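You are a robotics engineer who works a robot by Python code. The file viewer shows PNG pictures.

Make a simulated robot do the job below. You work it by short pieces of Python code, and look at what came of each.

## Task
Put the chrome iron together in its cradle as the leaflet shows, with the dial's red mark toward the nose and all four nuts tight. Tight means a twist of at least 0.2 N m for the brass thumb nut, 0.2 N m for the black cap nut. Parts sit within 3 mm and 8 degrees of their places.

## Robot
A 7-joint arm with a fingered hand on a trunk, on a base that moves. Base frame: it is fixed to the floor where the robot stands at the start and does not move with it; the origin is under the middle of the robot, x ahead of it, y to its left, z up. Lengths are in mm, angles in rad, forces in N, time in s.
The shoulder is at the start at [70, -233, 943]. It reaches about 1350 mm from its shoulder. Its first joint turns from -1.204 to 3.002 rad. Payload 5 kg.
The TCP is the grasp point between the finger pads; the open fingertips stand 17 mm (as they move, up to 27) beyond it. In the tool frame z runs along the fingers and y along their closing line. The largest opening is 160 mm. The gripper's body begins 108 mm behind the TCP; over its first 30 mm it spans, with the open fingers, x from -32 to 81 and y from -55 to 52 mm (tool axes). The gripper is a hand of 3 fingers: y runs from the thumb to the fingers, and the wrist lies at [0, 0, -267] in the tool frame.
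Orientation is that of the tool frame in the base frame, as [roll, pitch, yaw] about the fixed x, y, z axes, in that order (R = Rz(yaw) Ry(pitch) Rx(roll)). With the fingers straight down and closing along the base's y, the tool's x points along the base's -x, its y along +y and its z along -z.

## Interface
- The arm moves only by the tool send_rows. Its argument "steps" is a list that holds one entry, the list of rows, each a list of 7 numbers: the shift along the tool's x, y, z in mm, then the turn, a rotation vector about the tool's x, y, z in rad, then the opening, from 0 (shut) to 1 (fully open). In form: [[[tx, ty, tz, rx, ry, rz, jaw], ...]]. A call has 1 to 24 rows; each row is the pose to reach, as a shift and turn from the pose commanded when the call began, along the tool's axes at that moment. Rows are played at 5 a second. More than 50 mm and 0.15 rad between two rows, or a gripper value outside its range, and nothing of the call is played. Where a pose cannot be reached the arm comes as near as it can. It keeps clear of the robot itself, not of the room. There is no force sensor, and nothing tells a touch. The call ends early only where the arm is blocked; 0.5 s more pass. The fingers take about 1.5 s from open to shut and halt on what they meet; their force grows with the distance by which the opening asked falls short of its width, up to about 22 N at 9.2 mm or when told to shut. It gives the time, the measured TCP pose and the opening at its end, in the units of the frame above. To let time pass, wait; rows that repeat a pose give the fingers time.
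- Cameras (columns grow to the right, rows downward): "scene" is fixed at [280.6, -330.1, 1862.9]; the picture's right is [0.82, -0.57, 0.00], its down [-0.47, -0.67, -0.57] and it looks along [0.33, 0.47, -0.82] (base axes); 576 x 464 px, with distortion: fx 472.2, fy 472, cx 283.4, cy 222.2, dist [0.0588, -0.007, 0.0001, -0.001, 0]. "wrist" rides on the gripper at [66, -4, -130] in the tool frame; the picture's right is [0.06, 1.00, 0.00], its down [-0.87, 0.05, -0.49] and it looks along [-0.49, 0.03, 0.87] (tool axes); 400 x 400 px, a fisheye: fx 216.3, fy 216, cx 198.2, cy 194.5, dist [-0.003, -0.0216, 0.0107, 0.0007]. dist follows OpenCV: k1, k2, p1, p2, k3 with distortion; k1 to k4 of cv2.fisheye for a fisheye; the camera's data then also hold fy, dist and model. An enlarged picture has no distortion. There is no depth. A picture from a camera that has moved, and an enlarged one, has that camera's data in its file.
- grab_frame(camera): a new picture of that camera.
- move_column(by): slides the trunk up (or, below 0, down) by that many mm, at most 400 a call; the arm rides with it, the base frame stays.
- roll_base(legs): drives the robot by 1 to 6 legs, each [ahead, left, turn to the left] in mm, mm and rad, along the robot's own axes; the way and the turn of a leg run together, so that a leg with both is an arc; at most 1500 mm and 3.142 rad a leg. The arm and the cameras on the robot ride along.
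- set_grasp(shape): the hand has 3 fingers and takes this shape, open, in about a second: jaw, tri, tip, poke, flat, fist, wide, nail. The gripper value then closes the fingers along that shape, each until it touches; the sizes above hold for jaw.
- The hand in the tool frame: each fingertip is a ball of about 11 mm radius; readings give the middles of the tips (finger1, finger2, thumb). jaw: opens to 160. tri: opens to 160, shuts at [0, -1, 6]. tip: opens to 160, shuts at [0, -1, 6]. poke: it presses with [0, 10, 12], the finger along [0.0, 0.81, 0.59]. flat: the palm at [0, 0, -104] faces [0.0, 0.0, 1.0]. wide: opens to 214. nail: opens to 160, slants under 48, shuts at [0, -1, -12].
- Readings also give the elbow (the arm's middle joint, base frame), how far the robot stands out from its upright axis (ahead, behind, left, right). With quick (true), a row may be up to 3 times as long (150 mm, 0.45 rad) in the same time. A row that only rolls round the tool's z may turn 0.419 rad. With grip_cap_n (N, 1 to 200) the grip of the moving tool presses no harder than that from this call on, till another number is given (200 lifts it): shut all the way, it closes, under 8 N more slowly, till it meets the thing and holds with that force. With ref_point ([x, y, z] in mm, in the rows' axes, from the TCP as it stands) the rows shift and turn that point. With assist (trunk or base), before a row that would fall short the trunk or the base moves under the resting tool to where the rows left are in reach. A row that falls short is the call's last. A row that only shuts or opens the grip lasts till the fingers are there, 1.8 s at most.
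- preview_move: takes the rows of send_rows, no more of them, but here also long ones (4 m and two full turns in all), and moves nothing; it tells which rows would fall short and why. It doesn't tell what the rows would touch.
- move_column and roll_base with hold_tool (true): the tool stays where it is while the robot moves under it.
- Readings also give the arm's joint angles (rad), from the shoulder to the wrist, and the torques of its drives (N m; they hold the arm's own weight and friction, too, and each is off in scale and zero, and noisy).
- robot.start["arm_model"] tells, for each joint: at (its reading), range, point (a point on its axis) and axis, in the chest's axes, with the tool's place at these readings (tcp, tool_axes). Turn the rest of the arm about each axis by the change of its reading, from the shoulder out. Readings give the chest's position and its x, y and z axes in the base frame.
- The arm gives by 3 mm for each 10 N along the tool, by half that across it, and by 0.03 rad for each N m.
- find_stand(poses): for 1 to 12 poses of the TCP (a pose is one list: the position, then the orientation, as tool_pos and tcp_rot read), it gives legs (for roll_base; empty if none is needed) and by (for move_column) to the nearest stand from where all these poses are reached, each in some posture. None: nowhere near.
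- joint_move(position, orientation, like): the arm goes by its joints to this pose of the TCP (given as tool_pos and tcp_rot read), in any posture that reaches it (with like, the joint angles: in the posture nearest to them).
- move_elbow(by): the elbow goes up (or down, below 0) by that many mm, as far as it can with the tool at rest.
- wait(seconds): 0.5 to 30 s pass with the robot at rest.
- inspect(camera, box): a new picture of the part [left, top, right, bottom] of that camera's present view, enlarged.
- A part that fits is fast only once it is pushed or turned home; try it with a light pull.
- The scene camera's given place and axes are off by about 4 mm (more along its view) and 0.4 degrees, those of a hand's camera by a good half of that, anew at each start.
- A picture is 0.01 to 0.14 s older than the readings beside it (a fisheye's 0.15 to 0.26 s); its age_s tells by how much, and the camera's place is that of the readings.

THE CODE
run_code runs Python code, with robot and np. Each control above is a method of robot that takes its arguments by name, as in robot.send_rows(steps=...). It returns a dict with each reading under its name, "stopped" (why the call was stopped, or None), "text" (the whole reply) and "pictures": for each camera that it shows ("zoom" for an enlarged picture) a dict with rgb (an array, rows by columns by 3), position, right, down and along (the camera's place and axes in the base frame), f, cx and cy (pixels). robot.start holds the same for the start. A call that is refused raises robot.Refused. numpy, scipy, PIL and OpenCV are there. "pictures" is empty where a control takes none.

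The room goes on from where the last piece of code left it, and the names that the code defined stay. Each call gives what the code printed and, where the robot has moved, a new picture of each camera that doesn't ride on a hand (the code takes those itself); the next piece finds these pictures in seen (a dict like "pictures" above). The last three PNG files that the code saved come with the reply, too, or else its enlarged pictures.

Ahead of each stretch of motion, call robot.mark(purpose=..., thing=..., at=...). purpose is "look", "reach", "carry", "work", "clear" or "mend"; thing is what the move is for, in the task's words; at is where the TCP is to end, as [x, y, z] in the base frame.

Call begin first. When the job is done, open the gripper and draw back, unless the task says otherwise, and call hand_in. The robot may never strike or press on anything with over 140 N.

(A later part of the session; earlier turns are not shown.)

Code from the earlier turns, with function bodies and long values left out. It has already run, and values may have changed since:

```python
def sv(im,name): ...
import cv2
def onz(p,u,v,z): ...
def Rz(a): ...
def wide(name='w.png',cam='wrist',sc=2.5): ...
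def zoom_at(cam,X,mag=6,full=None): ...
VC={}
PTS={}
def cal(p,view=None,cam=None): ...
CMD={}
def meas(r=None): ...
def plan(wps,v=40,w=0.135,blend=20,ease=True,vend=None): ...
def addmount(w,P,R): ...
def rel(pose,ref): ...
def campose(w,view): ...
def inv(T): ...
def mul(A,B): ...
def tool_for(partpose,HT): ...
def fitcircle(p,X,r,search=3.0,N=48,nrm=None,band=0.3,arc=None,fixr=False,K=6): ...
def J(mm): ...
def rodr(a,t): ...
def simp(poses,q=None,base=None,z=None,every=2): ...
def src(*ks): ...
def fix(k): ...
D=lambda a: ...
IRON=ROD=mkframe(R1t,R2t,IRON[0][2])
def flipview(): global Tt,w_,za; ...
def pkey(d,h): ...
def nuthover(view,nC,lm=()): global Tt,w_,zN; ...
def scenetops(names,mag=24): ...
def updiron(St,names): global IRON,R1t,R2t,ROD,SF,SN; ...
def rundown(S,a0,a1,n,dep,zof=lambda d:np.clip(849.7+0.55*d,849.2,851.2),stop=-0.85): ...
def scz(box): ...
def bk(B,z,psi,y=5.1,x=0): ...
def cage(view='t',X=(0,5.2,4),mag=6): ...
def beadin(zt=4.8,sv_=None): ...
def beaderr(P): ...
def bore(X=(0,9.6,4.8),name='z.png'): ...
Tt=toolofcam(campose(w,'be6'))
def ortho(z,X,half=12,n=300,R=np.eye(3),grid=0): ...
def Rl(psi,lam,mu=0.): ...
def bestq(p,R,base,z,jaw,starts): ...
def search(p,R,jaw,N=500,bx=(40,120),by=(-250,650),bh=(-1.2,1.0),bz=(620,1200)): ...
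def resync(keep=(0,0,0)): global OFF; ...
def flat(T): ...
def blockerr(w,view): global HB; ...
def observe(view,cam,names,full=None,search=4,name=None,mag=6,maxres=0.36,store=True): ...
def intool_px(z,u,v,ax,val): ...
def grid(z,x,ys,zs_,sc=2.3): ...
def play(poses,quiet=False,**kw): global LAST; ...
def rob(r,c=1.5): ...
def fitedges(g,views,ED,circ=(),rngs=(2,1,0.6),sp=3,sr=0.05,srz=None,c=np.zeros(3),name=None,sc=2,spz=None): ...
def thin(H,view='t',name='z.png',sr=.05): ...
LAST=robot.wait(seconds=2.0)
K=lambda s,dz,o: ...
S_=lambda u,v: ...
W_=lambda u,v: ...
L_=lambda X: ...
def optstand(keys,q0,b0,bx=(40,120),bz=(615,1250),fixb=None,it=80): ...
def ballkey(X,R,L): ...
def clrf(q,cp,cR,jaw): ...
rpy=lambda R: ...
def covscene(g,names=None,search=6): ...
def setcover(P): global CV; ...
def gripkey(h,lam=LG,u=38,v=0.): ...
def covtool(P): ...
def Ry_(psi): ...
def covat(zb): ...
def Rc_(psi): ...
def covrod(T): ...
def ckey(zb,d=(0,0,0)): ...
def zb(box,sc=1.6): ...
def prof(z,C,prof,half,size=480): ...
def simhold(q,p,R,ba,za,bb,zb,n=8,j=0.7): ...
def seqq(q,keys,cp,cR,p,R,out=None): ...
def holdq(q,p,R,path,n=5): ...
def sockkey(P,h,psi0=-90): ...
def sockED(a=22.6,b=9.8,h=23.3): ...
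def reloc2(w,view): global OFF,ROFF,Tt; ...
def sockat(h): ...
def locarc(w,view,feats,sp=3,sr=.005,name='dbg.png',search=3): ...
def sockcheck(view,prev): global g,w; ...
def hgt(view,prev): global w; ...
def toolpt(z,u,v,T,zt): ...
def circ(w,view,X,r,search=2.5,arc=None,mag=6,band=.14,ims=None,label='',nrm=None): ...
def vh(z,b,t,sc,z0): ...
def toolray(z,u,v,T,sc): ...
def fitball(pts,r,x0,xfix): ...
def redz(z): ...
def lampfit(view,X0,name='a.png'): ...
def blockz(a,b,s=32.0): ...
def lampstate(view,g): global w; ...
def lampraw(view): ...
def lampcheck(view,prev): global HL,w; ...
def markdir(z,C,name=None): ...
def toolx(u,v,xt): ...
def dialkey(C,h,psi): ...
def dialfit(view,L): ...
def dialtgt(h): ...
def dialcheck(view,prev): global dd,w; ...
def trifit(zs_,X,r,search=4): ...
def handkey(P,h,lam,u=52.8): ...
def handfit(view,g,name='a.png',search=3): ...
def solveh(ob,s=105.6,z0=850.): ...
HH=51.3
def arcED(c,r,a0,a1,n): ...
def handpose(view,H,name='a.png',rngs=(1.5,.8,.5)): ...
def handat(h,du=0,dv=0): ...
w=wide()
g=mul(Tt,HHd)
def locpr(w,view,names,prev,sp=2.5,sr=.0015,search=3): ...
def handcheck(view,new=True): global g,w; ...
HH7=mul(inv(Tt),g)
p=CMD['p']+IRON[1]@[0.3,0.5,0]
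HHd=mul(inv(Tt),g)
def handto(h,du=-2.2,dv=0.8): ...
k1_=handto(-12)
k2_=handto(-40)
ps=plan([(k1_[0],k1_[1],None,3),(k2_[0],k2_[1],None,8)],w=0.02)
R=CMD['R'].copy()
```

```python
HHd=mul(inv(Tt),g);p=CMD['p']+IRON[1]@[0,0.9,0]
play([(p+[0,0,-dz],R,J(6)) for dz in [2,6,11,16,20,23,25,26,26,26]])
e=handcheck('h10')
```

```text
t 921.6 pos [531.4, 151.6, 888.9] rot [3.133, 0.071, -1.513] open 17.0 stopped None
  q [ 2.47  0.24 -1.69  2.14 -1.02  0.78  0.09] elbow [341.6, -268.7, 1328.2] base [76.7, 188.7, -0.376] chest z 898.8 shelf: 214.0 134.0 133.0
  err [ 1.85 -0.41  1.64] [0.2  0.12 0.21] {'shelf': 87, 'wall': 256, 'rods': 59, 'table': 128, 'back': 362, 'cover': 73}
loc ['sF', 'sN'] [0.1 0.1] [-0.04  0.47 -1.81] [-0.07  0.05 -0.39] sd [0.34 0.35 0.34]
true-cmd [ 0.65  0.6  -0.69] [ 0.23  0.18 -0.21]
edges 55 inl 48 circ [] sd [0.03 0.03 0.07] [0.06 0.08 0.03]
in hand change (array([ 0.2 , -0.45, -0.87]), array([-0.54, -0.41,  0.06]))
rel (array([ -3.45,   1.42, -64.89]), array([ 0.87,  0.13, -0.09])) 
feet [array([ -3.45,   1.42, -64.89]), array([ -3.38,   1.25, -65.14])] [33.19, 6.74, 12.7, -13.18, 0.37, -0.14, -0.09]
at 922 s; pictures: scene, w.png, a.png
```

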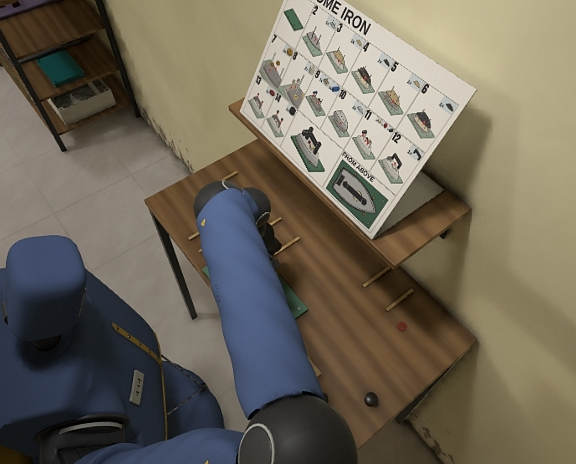

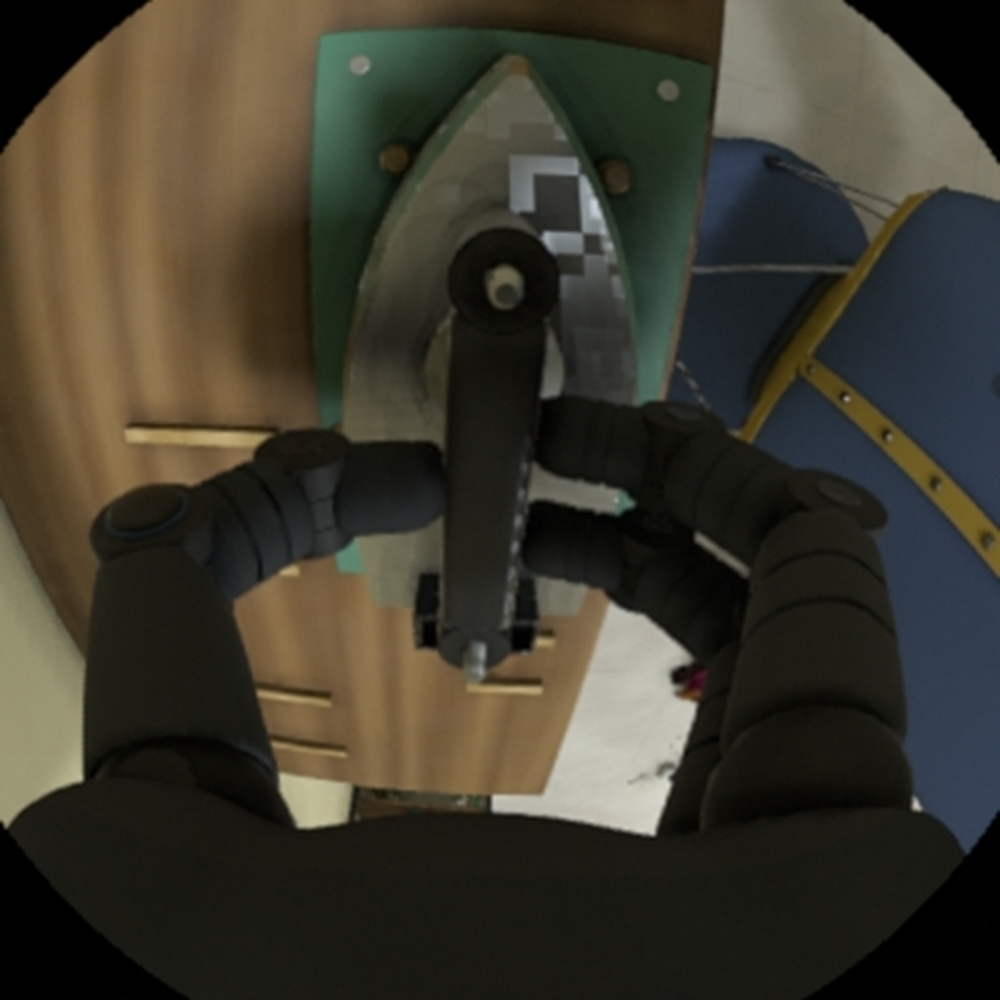

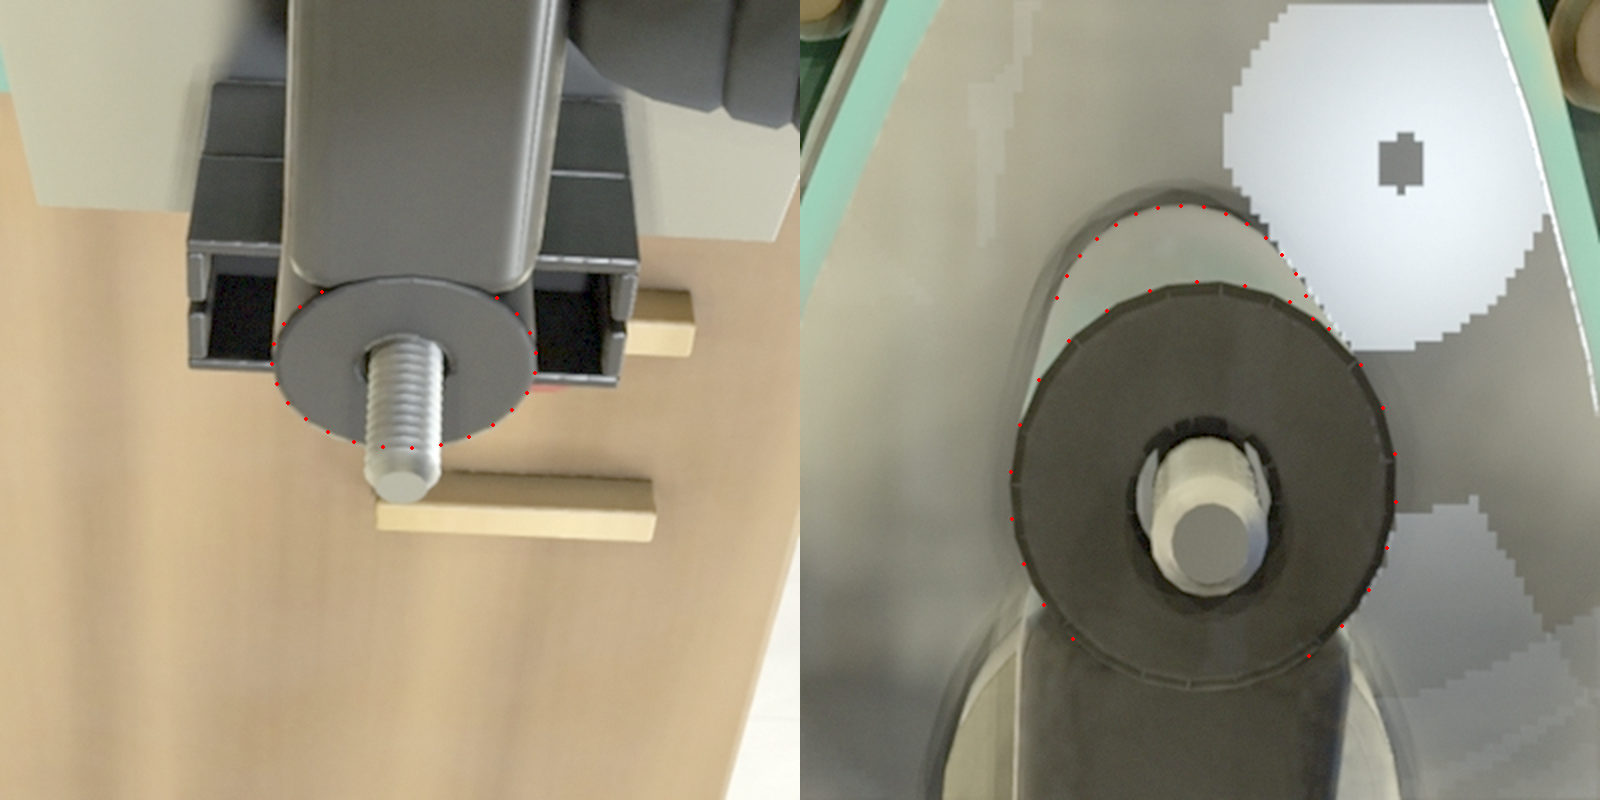

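```python
VC['h10r']=np.zeros(6);locarc(w,'h10r',dict(R1=None,R2=None),search=3,sp=2,sr=.002)
g=handpose('h10r',HHd);print(rel(g,handat(0)),[IRON[1].T@(g[0]+g[1]@[u,0,HH]-PTS[n]) for u,n in [(0,'R1'),(105.6,'R2')]])
```

```text
loc ['R1', 'R2'] res [0.3 0.2] corr [-0.34 -2.37 -0.61] [-0.03  0.04 -0.32] sd [0.24 0.27 0.2 ]
true-cmd [ 0.3  -2.15  0.56] [ 0.28  0.16 -0.15]
edges 54 inl 48 circ [] sd [0.03 0.03 0.07] [0.06 0.08 0.03]
in hand change (array([ 0.2 , -0.46, -0.86]), array([-0.54, -0.41,  0.06]))
(array([ -0.74,   0.9 , -63.59]), array([ 0.88,  0.17, -0.03])) [array([ -0.58,   0.11, -12.3 ]), array([ -0.52,   0.06, -12.62])]
at 922 s; pictures: dbg.png, a.png
```

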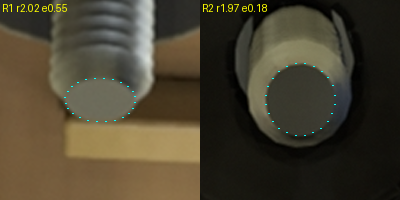

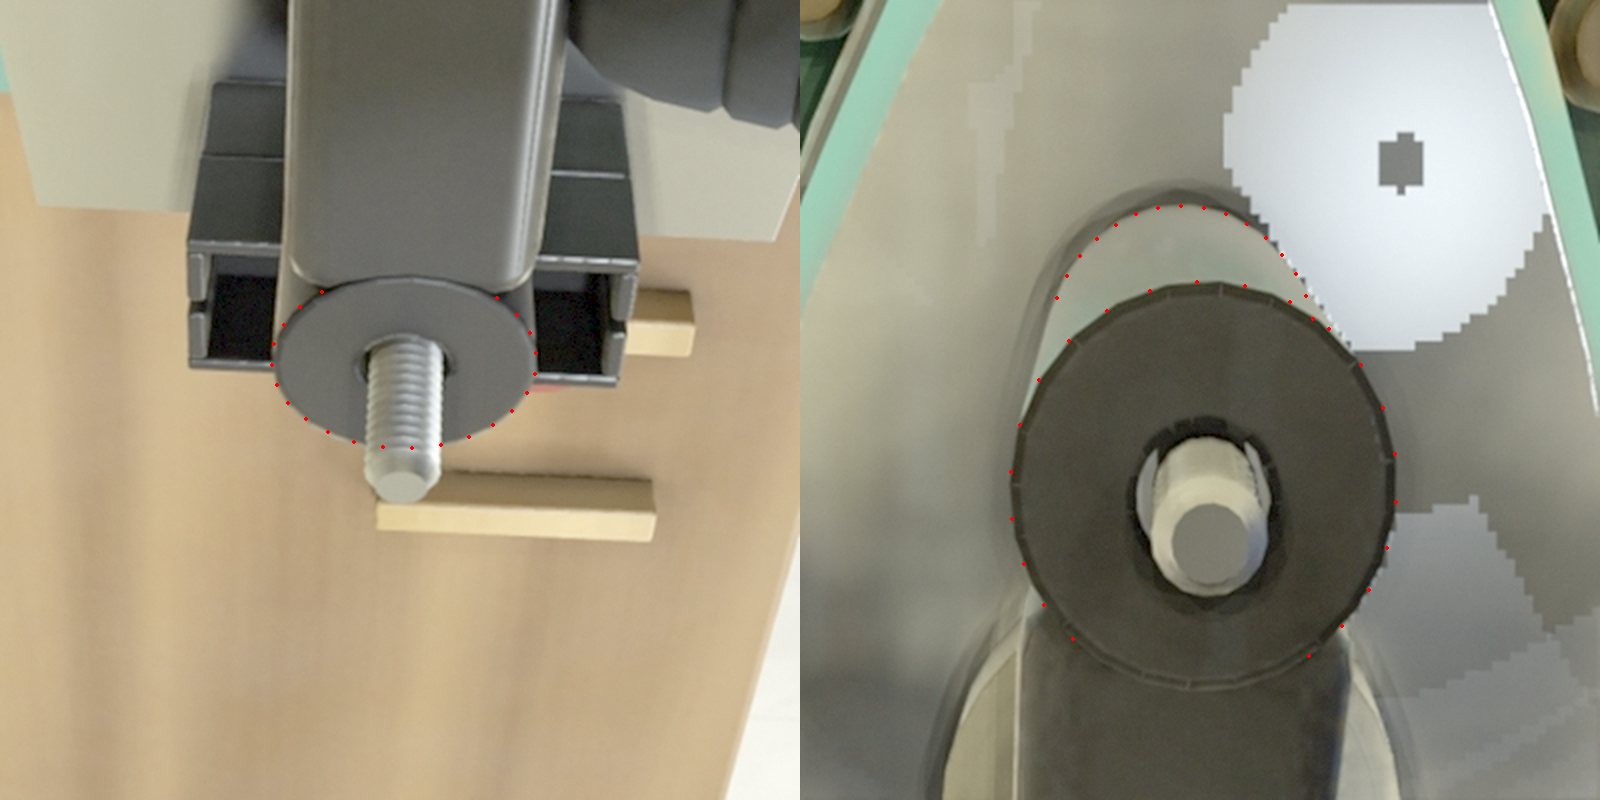

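```python
print(PTS['wash2'])
p=CMD['p'].copy()
robot.mark(purpose='clear',thing='handle',at=[float(p[0]),float(p[1]),940.])
play([(p,R,J(14)),(p,R,J(24)),(p,R,J(36)),(p+[0,0,3],R,J(40))],quiet=True,grip_cap_n=200)
W1=PTS['wash2'].copy();OFF=np.array([1.2,-1.5,-0.3]);ROFF=rodr([1,0,0],np.radians(0.2))
k=fix((W1+[0,0,24],D(-88)))
ps=plan([(p+[0,0,30],R,None,16),(p+[0,10,58],k[1],J(34),22),([515,255,942],None,J(32),40),([k[0][0],k[0][1]-5,895],None,None,35),(k[0],k[1],None,25)])
simp(ps,every=3)
for p_,R_,j in ps: print((p_+OFF).round(),end='')
```

```text
[496.06 318.34 810.02]
0 [530. 152. 898.] [ 2.48  0.24 -1.69  2.13 -1.02  0.79  0.09] {'shelf': 88, 'wall': 257, 'rods': 61, 'table': 135, 'back': 361, 'cover': 80, 'm': 38} [ 339. -273. 1333.]
3 [528. 170. 944.] [ 2.57  0.18 -1.68  2.05 -1.08  0.89  0.06] {'shelf': 93, 'wall': 260, 'rods': 82, 'table': 182, 'back': 355, 'cover': 125, 'm': 38} [ 316. -227. 1366.]
6 [510. 270. 930.] [ 2.55  0.02 -1.58  1.99 -1.05  0.87  0.22] {'shelf': 110, 'wall': 274, 'rods': 85, 'table': 168, 'back': 368, 'cover': 113, 'm': 28} [ 353. -150. 1366.]
9 [495. 317. 869.] [ 2.49 -0.07 -1.56  2.02 -1.    0.77  0.35] {'shelf': 114, 'wall': 287, 'rods': 73, 'table': 107, 'back': 382, 'cover': 80, 'm': 18} [ 396. -107. 1342.]
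11 [495. 320. 834.] [ 2.46 -0.1  -1.58  2.05 -0.99  0.71  0.38] {'shelf': 116, 'wall': 287, 'rods': 50, 'table': 72, 'back': 387, 'cover': 64, 'm': 16} [ 416.  -99. 1328.]
worst {'shelf': 88, 'wall': 257, 'rods': 50, 'table': 72, 'back': 355, 'cover': 64, 'm': 16}
[531. 151. 897.][531. 151. 912.][531. 155. 930.][529. 169. 944.][524. 203. 943.][518. 239. 942.][511. 268. 930.][503. 293. 911.][497. 312. 891.][496. 316. 868.][496. 317. 846.][496. 318. 834.]
at 924 s; pictures: scene
```

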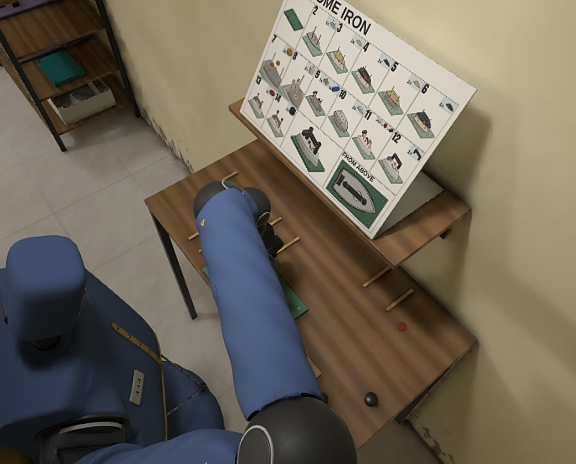

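```python
play(ps[:3],quiet=True) if False else None
robot.mark(purpose='reach',thing='red washer',at=[496,318,807])
play(ps+[ps[-1]]*2);print(LAST['fingertips'])
def washfit(view,X,name='a.png',search=4,half=30,arc=None):
    X=np.array(X,float);z=cal(zoom_at('wrist',X,mag=5,full=cal(w,view)),view);zr=redz(z)
    f=fitcircle(zr,X,10.95,search=search,band=.08,arc=arc);X1=onz(z,*f['uv'],X[2])
    fo=fitcircle(z,X1,10.95,search=1.0,band=.05,arc=arc);Xo=onz(z,*fo['uv'],X[2])
    fi=fitcircle(z,Xo,3.7,search=0.8,band=.12);Xi=onz(z,*fi['uv'],X[2])
    print('washer outer',Tt[1].T@(Xo-Tt[0]),'r %.2f e %.2f'%(fo['r'],fo['res']),'hole',Tt[1].T@(Xi-Tt[0]),'r %.2f e %.2f'%(fi['r'],fi['res']))
    sv(prof(z,Xo-[0,0,3],[(10.95,0),(10.95,3),(3.7,3)],half,size=900),name);return Xo,fo['r'],Xi
w=wide();addmount(w,*meas());VC['w1']=np.zeros(6);reloc2(w,'w1');ww=washfit('w1',W1)
```

```text
t 926.7 pos [497.5, 317.6, 837.0] rot [3.14, 0.002, -1.528] open 31.3 stopped None
  q [ 2.46 -0.09 -1.58  2.05 -0.98  0.71  0.37] elbow [409.0, -104.0, 1331.7] base [76.7, 188.7, -0.376] chest z 899.0 shelf: 221.0 162.0 162.0
  err [ 2.64 -2.24  2.68] [0.31 0.1  0.45] {'shelf': 115, 'wall': 283, 'rods': 51, 'table': 76, 'back': 386, 'cover': 64}
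[[14.8, 25.7, -12.3], [-14.4, 27.8, -11.2], [0.8, -28.0, -13.2]]
true-cmd [ 1.03 -1.93  2.23] [0.22 0.17 0.5 ]
washer outer [ 0.19  0.58 26.53] r 10.89 e 0.27 hole [ 0.25  0.56 26.53] r 3.56 e 0.21
at 927 s; pictures: scene, w.png, a.png
```

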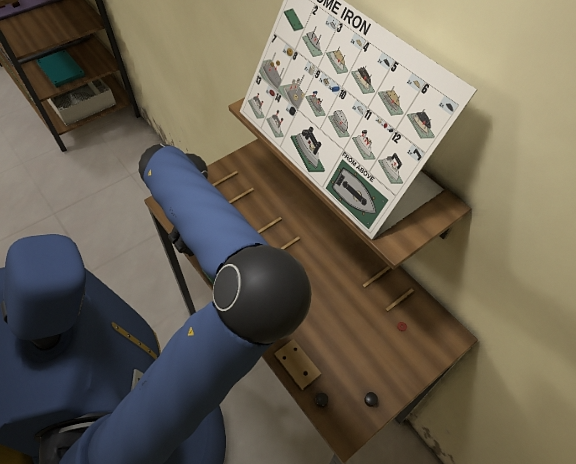

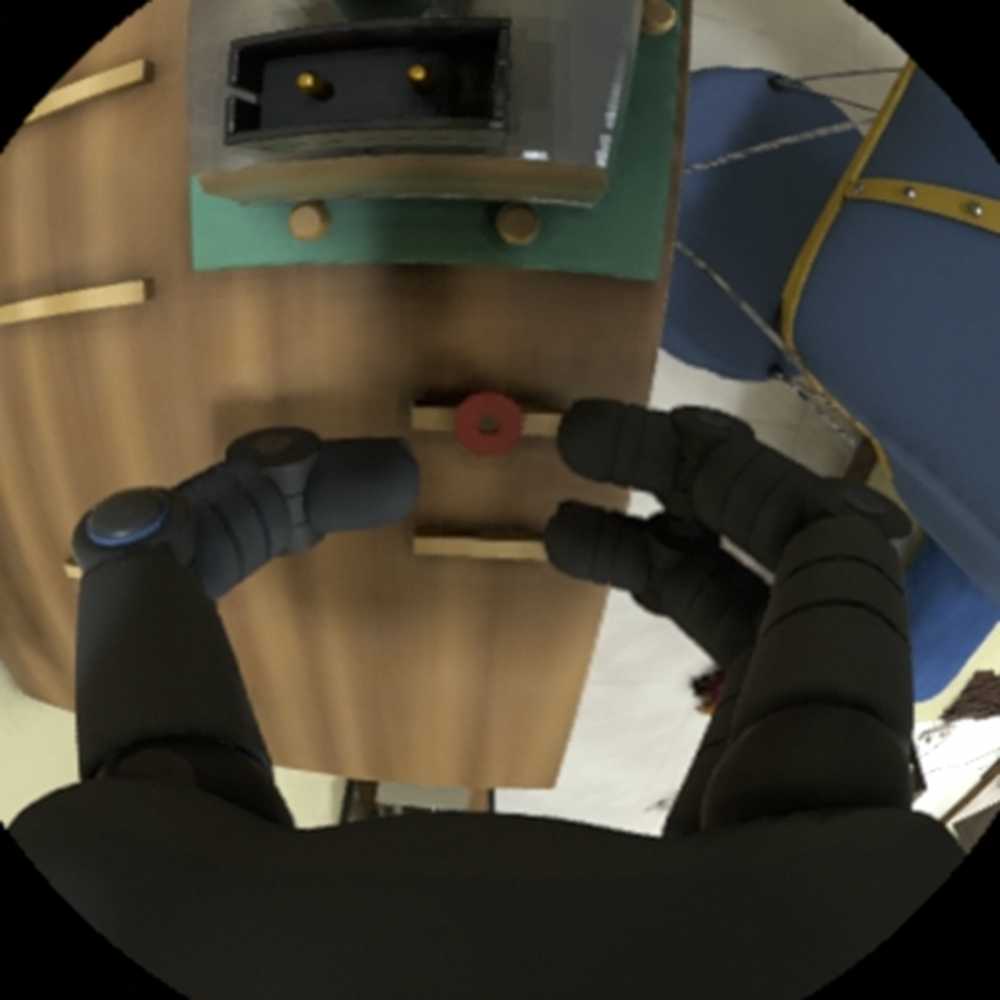

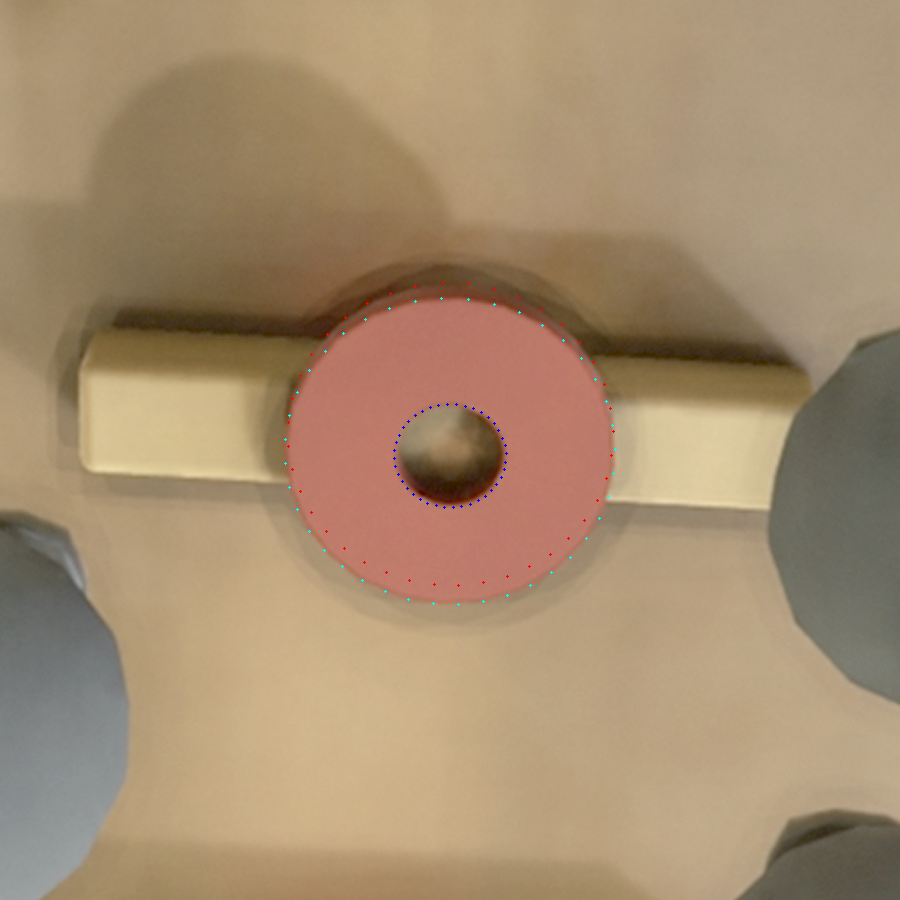

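```python
w=wide('w.png');addmount(w,*meas());VC['w1b']=VC['w1'].copy();reloc2(w,'w1b')
Xo,r_,Xi=washfit('w1b',W1,'a.png',search=2)
print(Xo,Tt[0]);print(LAST['text'])
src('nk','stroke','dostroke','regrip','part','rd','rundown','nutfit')
```

```text
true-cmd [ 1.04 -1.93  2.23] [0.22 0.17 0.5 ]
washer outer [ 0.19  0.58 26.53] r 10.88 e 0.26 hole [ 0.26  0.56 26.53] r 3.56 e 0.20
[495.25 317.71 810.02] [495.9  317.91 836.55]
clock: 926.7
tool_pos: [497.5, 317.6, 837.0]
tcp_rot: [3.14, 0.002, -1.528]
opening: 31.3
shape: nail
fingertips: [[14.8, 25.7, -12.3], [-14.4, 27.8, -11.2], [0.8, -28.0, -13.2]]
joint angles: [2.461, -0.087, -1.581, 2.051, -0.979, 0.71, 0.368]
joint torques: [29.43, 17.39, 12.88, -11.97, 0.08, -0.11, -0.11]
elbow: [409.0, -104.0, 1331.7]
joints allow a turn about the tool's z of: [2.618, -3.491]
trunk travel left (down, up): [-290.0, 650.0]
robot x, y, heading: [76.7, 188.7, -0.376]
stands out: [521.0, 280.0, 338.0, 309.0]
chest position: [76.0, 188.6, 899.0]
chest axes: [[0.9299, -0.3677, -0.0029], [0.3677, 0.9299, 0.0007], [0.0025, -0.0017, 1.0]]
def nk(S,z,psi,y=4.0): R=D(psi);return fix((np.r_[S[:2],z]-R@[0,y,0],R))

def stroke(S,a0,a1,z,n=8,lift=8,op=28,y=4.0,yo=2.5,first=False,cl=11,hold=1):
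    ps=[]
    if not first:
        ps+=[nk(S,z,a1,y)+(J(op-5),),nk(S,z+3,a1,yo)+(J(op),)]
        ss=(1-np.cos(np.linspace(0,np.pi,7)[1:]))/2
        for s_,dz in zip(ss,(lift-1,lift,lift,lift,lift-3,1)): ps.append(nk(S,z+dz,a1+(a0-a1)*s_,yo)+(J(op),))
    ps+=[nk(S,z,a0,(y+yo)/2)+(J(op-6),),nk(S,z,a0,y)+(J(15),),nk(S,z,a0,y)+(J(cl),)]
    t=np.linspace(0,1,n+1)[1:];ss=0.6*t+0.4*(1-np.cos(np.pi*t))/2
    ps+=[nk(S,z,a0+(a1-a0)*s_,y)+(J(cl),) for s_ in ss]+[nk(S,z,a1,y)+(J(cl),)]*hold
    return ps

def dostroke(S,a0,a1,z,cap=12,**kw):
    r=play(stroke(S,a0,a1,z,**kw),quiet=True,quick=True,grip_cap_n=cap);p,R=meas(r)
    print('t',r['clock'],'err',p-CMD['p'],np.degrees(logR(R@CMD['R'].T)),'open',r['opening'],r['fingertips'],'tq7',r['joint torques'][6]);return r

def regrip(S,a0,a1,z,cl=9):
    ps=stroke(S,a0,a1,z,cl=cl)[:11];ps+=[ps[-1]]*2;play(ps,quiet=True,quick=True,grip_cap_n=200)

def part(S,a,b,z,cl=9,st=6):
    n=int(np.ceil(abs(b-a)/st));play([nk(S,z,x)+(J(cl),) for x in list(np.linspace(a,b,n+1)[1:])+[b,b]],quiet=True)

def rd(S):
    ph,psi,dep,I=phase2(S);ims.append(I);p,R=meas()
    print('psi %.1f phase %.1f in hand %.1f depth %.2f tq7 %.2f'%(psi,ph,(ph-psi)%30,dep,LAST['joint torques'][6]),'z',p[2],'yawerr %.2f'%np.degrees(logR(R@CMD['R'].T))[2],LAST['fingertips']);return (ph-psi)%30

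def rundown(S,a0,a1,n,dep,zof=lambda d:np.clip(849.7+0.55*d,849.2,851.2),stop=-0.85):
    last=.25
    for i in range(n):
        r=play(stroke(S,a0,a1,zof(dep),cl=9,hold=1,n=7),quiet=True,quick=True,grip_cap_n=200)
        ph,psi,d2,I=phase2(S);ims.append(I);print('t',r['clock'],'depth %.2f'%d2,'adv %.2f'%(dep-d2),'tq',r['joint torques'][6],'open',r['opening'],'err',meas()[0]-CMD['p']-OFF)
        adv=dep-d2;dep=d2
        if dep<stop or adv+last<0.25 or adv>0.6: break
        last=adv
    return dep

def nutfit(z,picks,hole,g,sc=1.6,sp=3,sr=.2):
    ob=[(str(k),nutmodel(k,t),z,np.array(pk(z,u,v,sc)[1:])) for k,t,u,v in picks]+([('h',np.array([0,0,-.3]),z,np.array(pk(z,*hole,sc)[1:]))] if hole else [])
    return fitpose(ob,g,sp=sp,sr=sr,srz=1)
at 927 s; pictures: w.png, a.png
```

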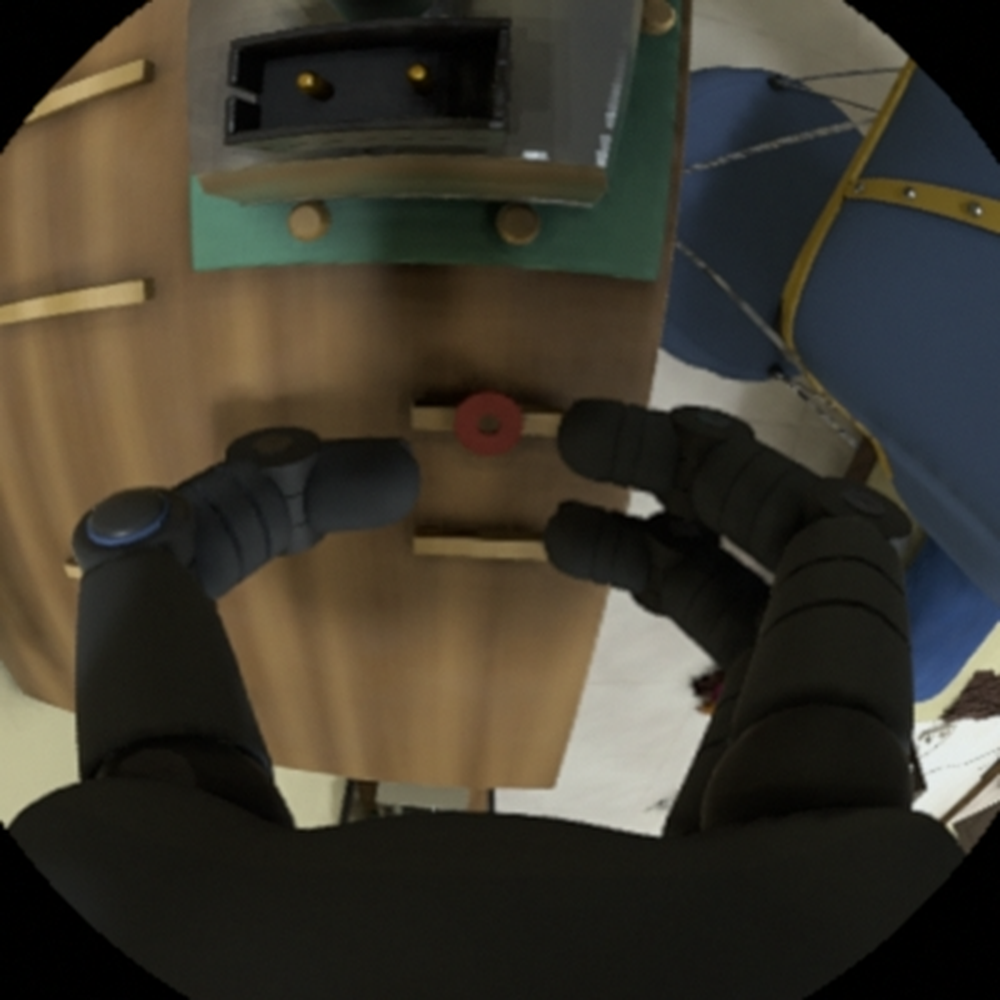

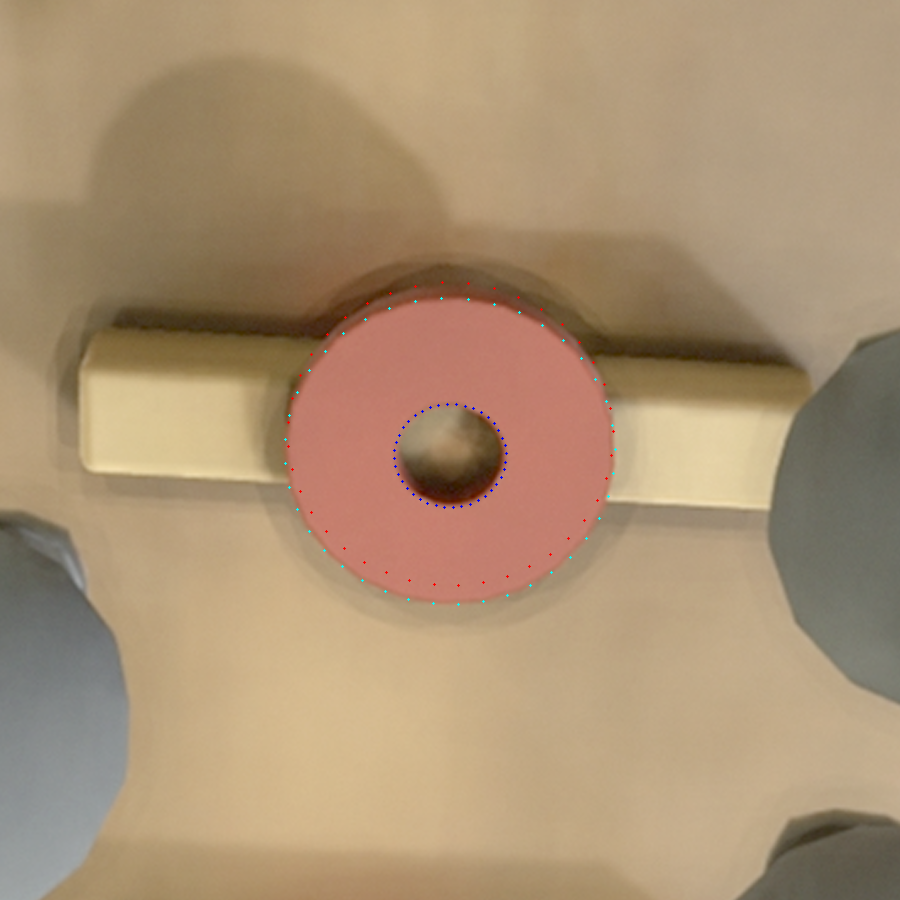

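```python
robot.mark(purpose='reach',thing='red washer',at=[495,318,807])
p=CMD['p']+[0,0,-29.8]
ps=plan([(p,None,J(32))],v=12);play(ps+[ps[-1]])
print(LAST['fingertips'],LAST['joint torques'])
w=wide('w.png');addmount(w,*meas());VC['w1c']=VC['w1'].copy();reloc2(w,'w1c')
Xo,r_,Xi=washfit('w1c',W1,'a.png',search=3,half=40)
```

```text
t 927.8 pos [496.1, 317.2, 804.6] rot [3.141, 0.002, -1.528] open 31.9 stopped None
  q [ 2.42 -0.11 -1.6   2.07 -0.97  0.65  0.39] elbow [429.5, -97.9, 1315.9] base [76.7, 188.7, -0.376] chest z 899.2 shelf: 214.0 167.0 167.0
  err [ 1.24 -2.64  0.08] [0.31 0.04 0.45] {'shelf': 121, 'wall': 282, 'rods': 37, 'table': 46, 'back': 392, 'cover': 57}
[[14.8, 25.7, -12.3], [-14.4, 27.8, -11.2], [0.8, -28.0, -13.2]] [28.62, 14.97, 12.56, -9.93, 0.35, 0.2, -0.1]
true-cmd [ 1.09 -1.37  0.04] [0.34 0.08 0.46]
washer outer [ 1.83  0.24 -5.46] r 10.60 e 0.26 hole [ 1.92  0.24 -5.46] r 3.49 e 0.19
at 928 s; pictures: scene, w.png, a.png
```

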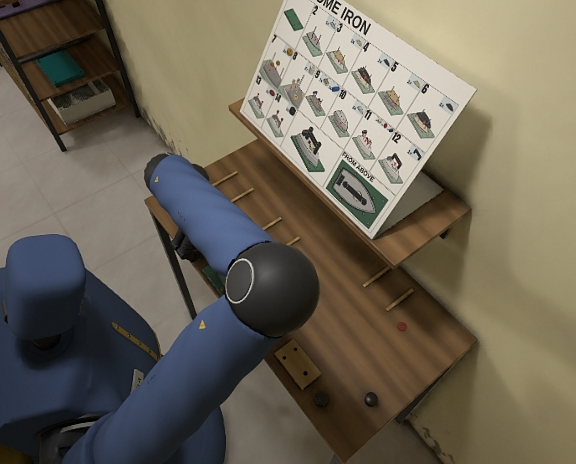

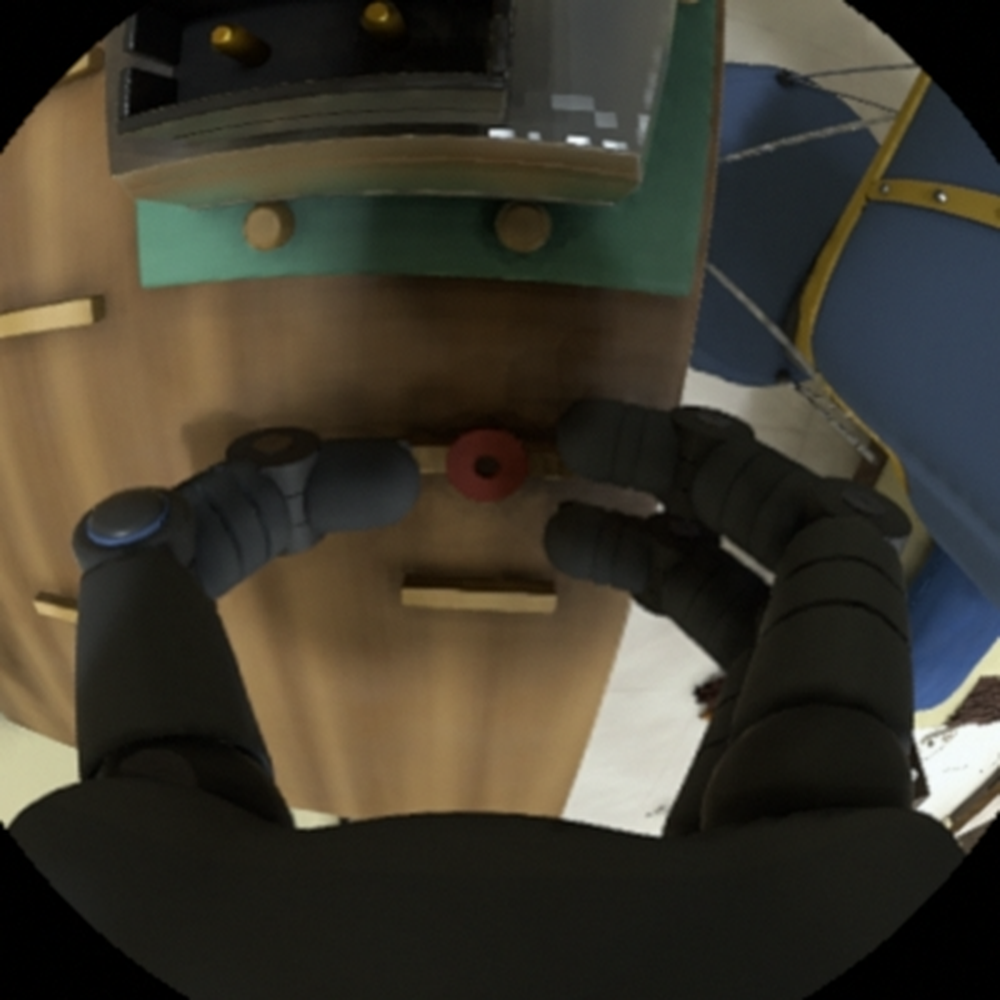

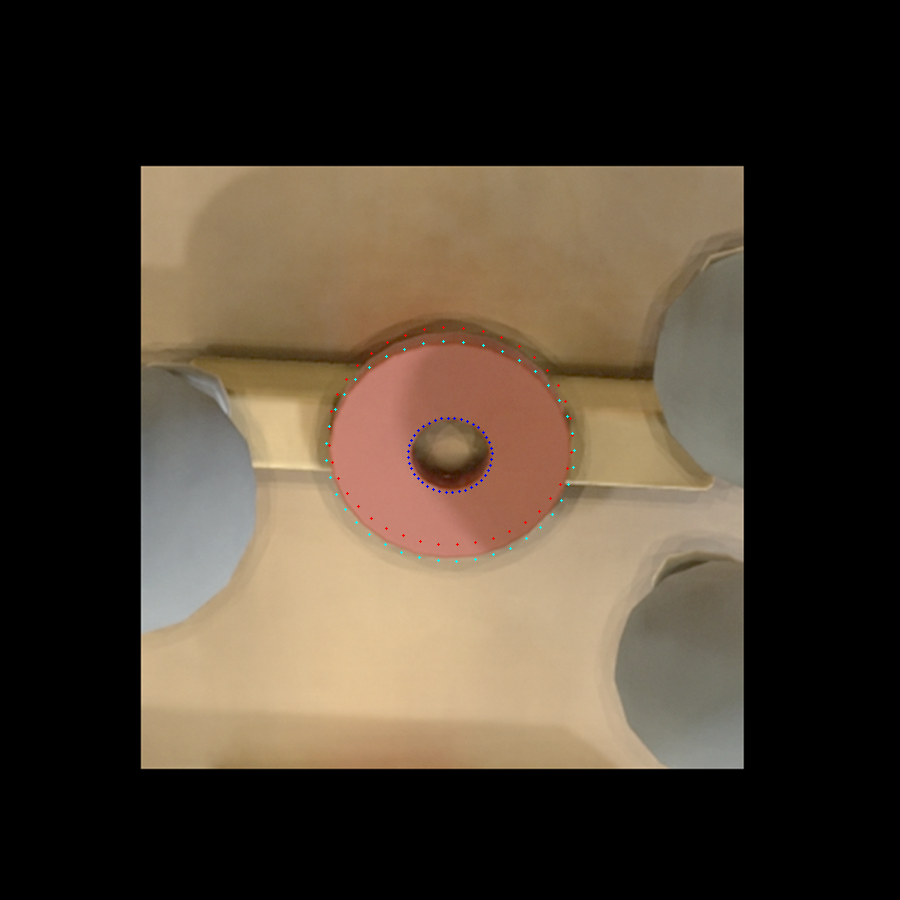

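```python
w=wide('w.png');print(w.get('age_s'));addmount(w,*meas());VC['w1d']=VC['w1'].copy();reloc2(w,'w1d')
Xo,r_,Xi=washfit('w1d',W1,'a.png',search=3,half=22)
C=campose(w,'w1d')[0];Xs=C+(Xo-C)*10.95/r_;print('by radius',Tt[1].T@(Xs-Tt[0]))
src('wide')
```

```text
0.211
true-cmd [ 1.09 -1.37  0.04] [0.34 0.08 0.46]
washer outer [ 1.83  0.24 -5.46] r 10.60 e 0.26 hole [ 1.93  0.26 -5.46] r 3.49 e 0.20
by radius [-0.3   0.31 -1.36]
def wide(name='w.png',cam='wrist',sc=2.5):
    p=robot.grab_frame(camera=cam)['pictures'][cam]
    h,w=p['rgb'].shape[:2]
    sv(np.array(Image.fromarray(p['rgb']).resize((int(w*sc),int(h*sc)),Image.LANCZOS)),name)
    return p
at 928 s; pictures: w.png, a.png
```

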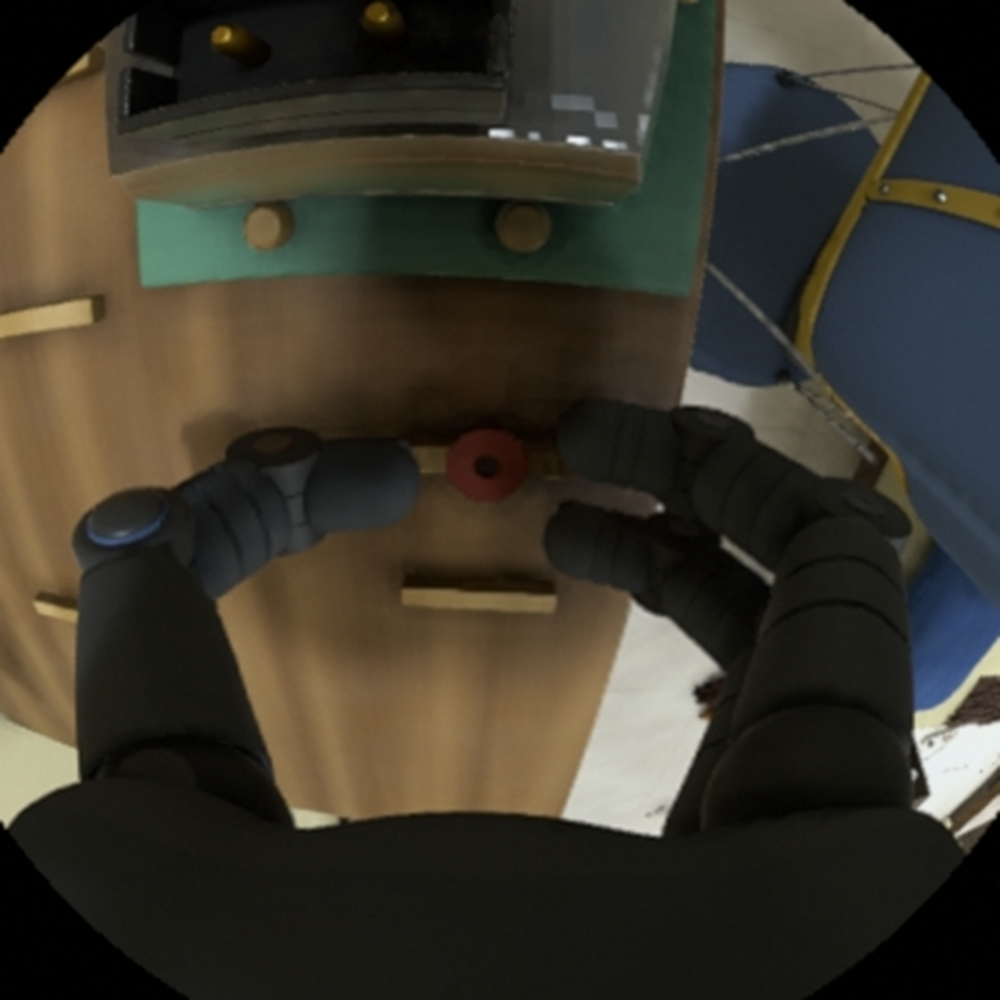

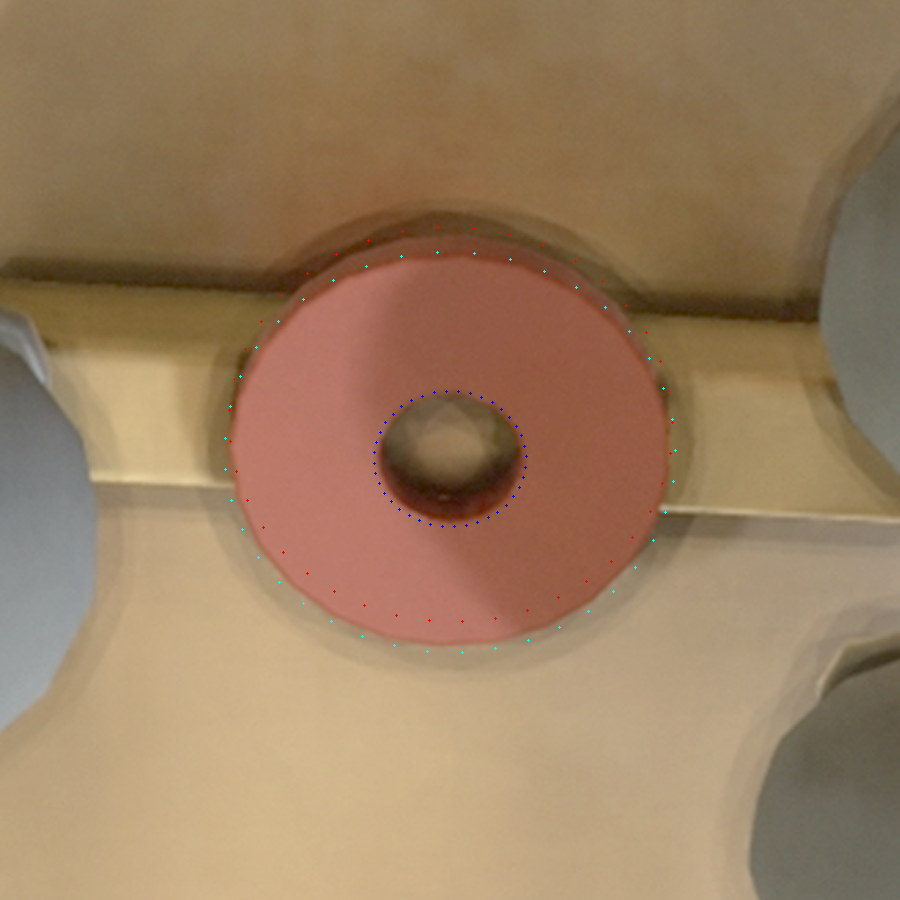

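```python
p=CMD['p']+[0,0,-1.6];R=CMD['R']
play([(p,R,J(32)),(p,R,J(32))]);print(LAST['fingertips'],LAST['joint torques'])
play([(p,R,0.0)],grip_cap_n=5);print(LAST['fingertips'],LAST['joint torques'])
w=wide('w.png');addmount(w,*meas());VC['w1e']=VC['w1'].copy();reloc2(w,'w1e')
z=cal(zoom_at('wrist',Tt[0],mag=5,full=cal(w,'w1e')),'w1e');sv(cv2.resize(z['rgb'],(1000,1000),interpolation=cv2.INTER_CUBIC),'a.png')
```

```text
t 928.4 pos [496.2, 318.4, 805.8] rot [-3.139, 0.003, -1.529] open 32.7 stopped None
  q [ 2.42 -0.11 -1.6   2.08 -0.97  0.65  0.39] elbow [429.8, -98.0, 1316.2] base [76.7, 188.7, -0.376] chest z 899.1 shelf: 215.0 169.0 169.0
  err [ 1.34 -1.44  2.88] [ 0.38 -0.14  0.39] {'shelf': 122, 'wall': 282, 'rods': 37, 'table': 45, 'back': 392, 'cover': 57}
[[14.8, 25.7, -12.3], [-14.4, 27.8, -11.2], [-0.3, -27.7, -14.2]] [28.26, 13.75, 12.23, -8.79, 0.73, 0.44, -0.09]
t 930.3 pos [496.6, 319.2, 805.1] rot [-3.139, 0.005, -1.529] open 5.8 stopped None
  q [ 2.42 -0.11 -1.6   2.08 -0.97  0.65  0.39] elbow [429.8, -98.0, 1316.2] base [76.7, 188.7, -0.376] chest z 899.1 shelf: 215.0 169.0 169.0
  err [ 1.74 -0.64  2.18] [ 0.49 -0.14  0.39] {'shelf': 122, 'wall': 283, 'rods': 37, 'table': 44, 'back': 392, 'cover': 57}
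[[14.5, 10.3, -12.2], [-15.1, 9.7, -12.1], [-0.7, -18.7, -13.6]] [28.98, 14.51, 12.18, -8.61, 0.15, 0.36, -0.17]
true-cmd [ 1.35 -0.73  1.14] [ 0.35 -0.1   0.4 ]
at 930 s; pictures: scene, w.png, a.png
```

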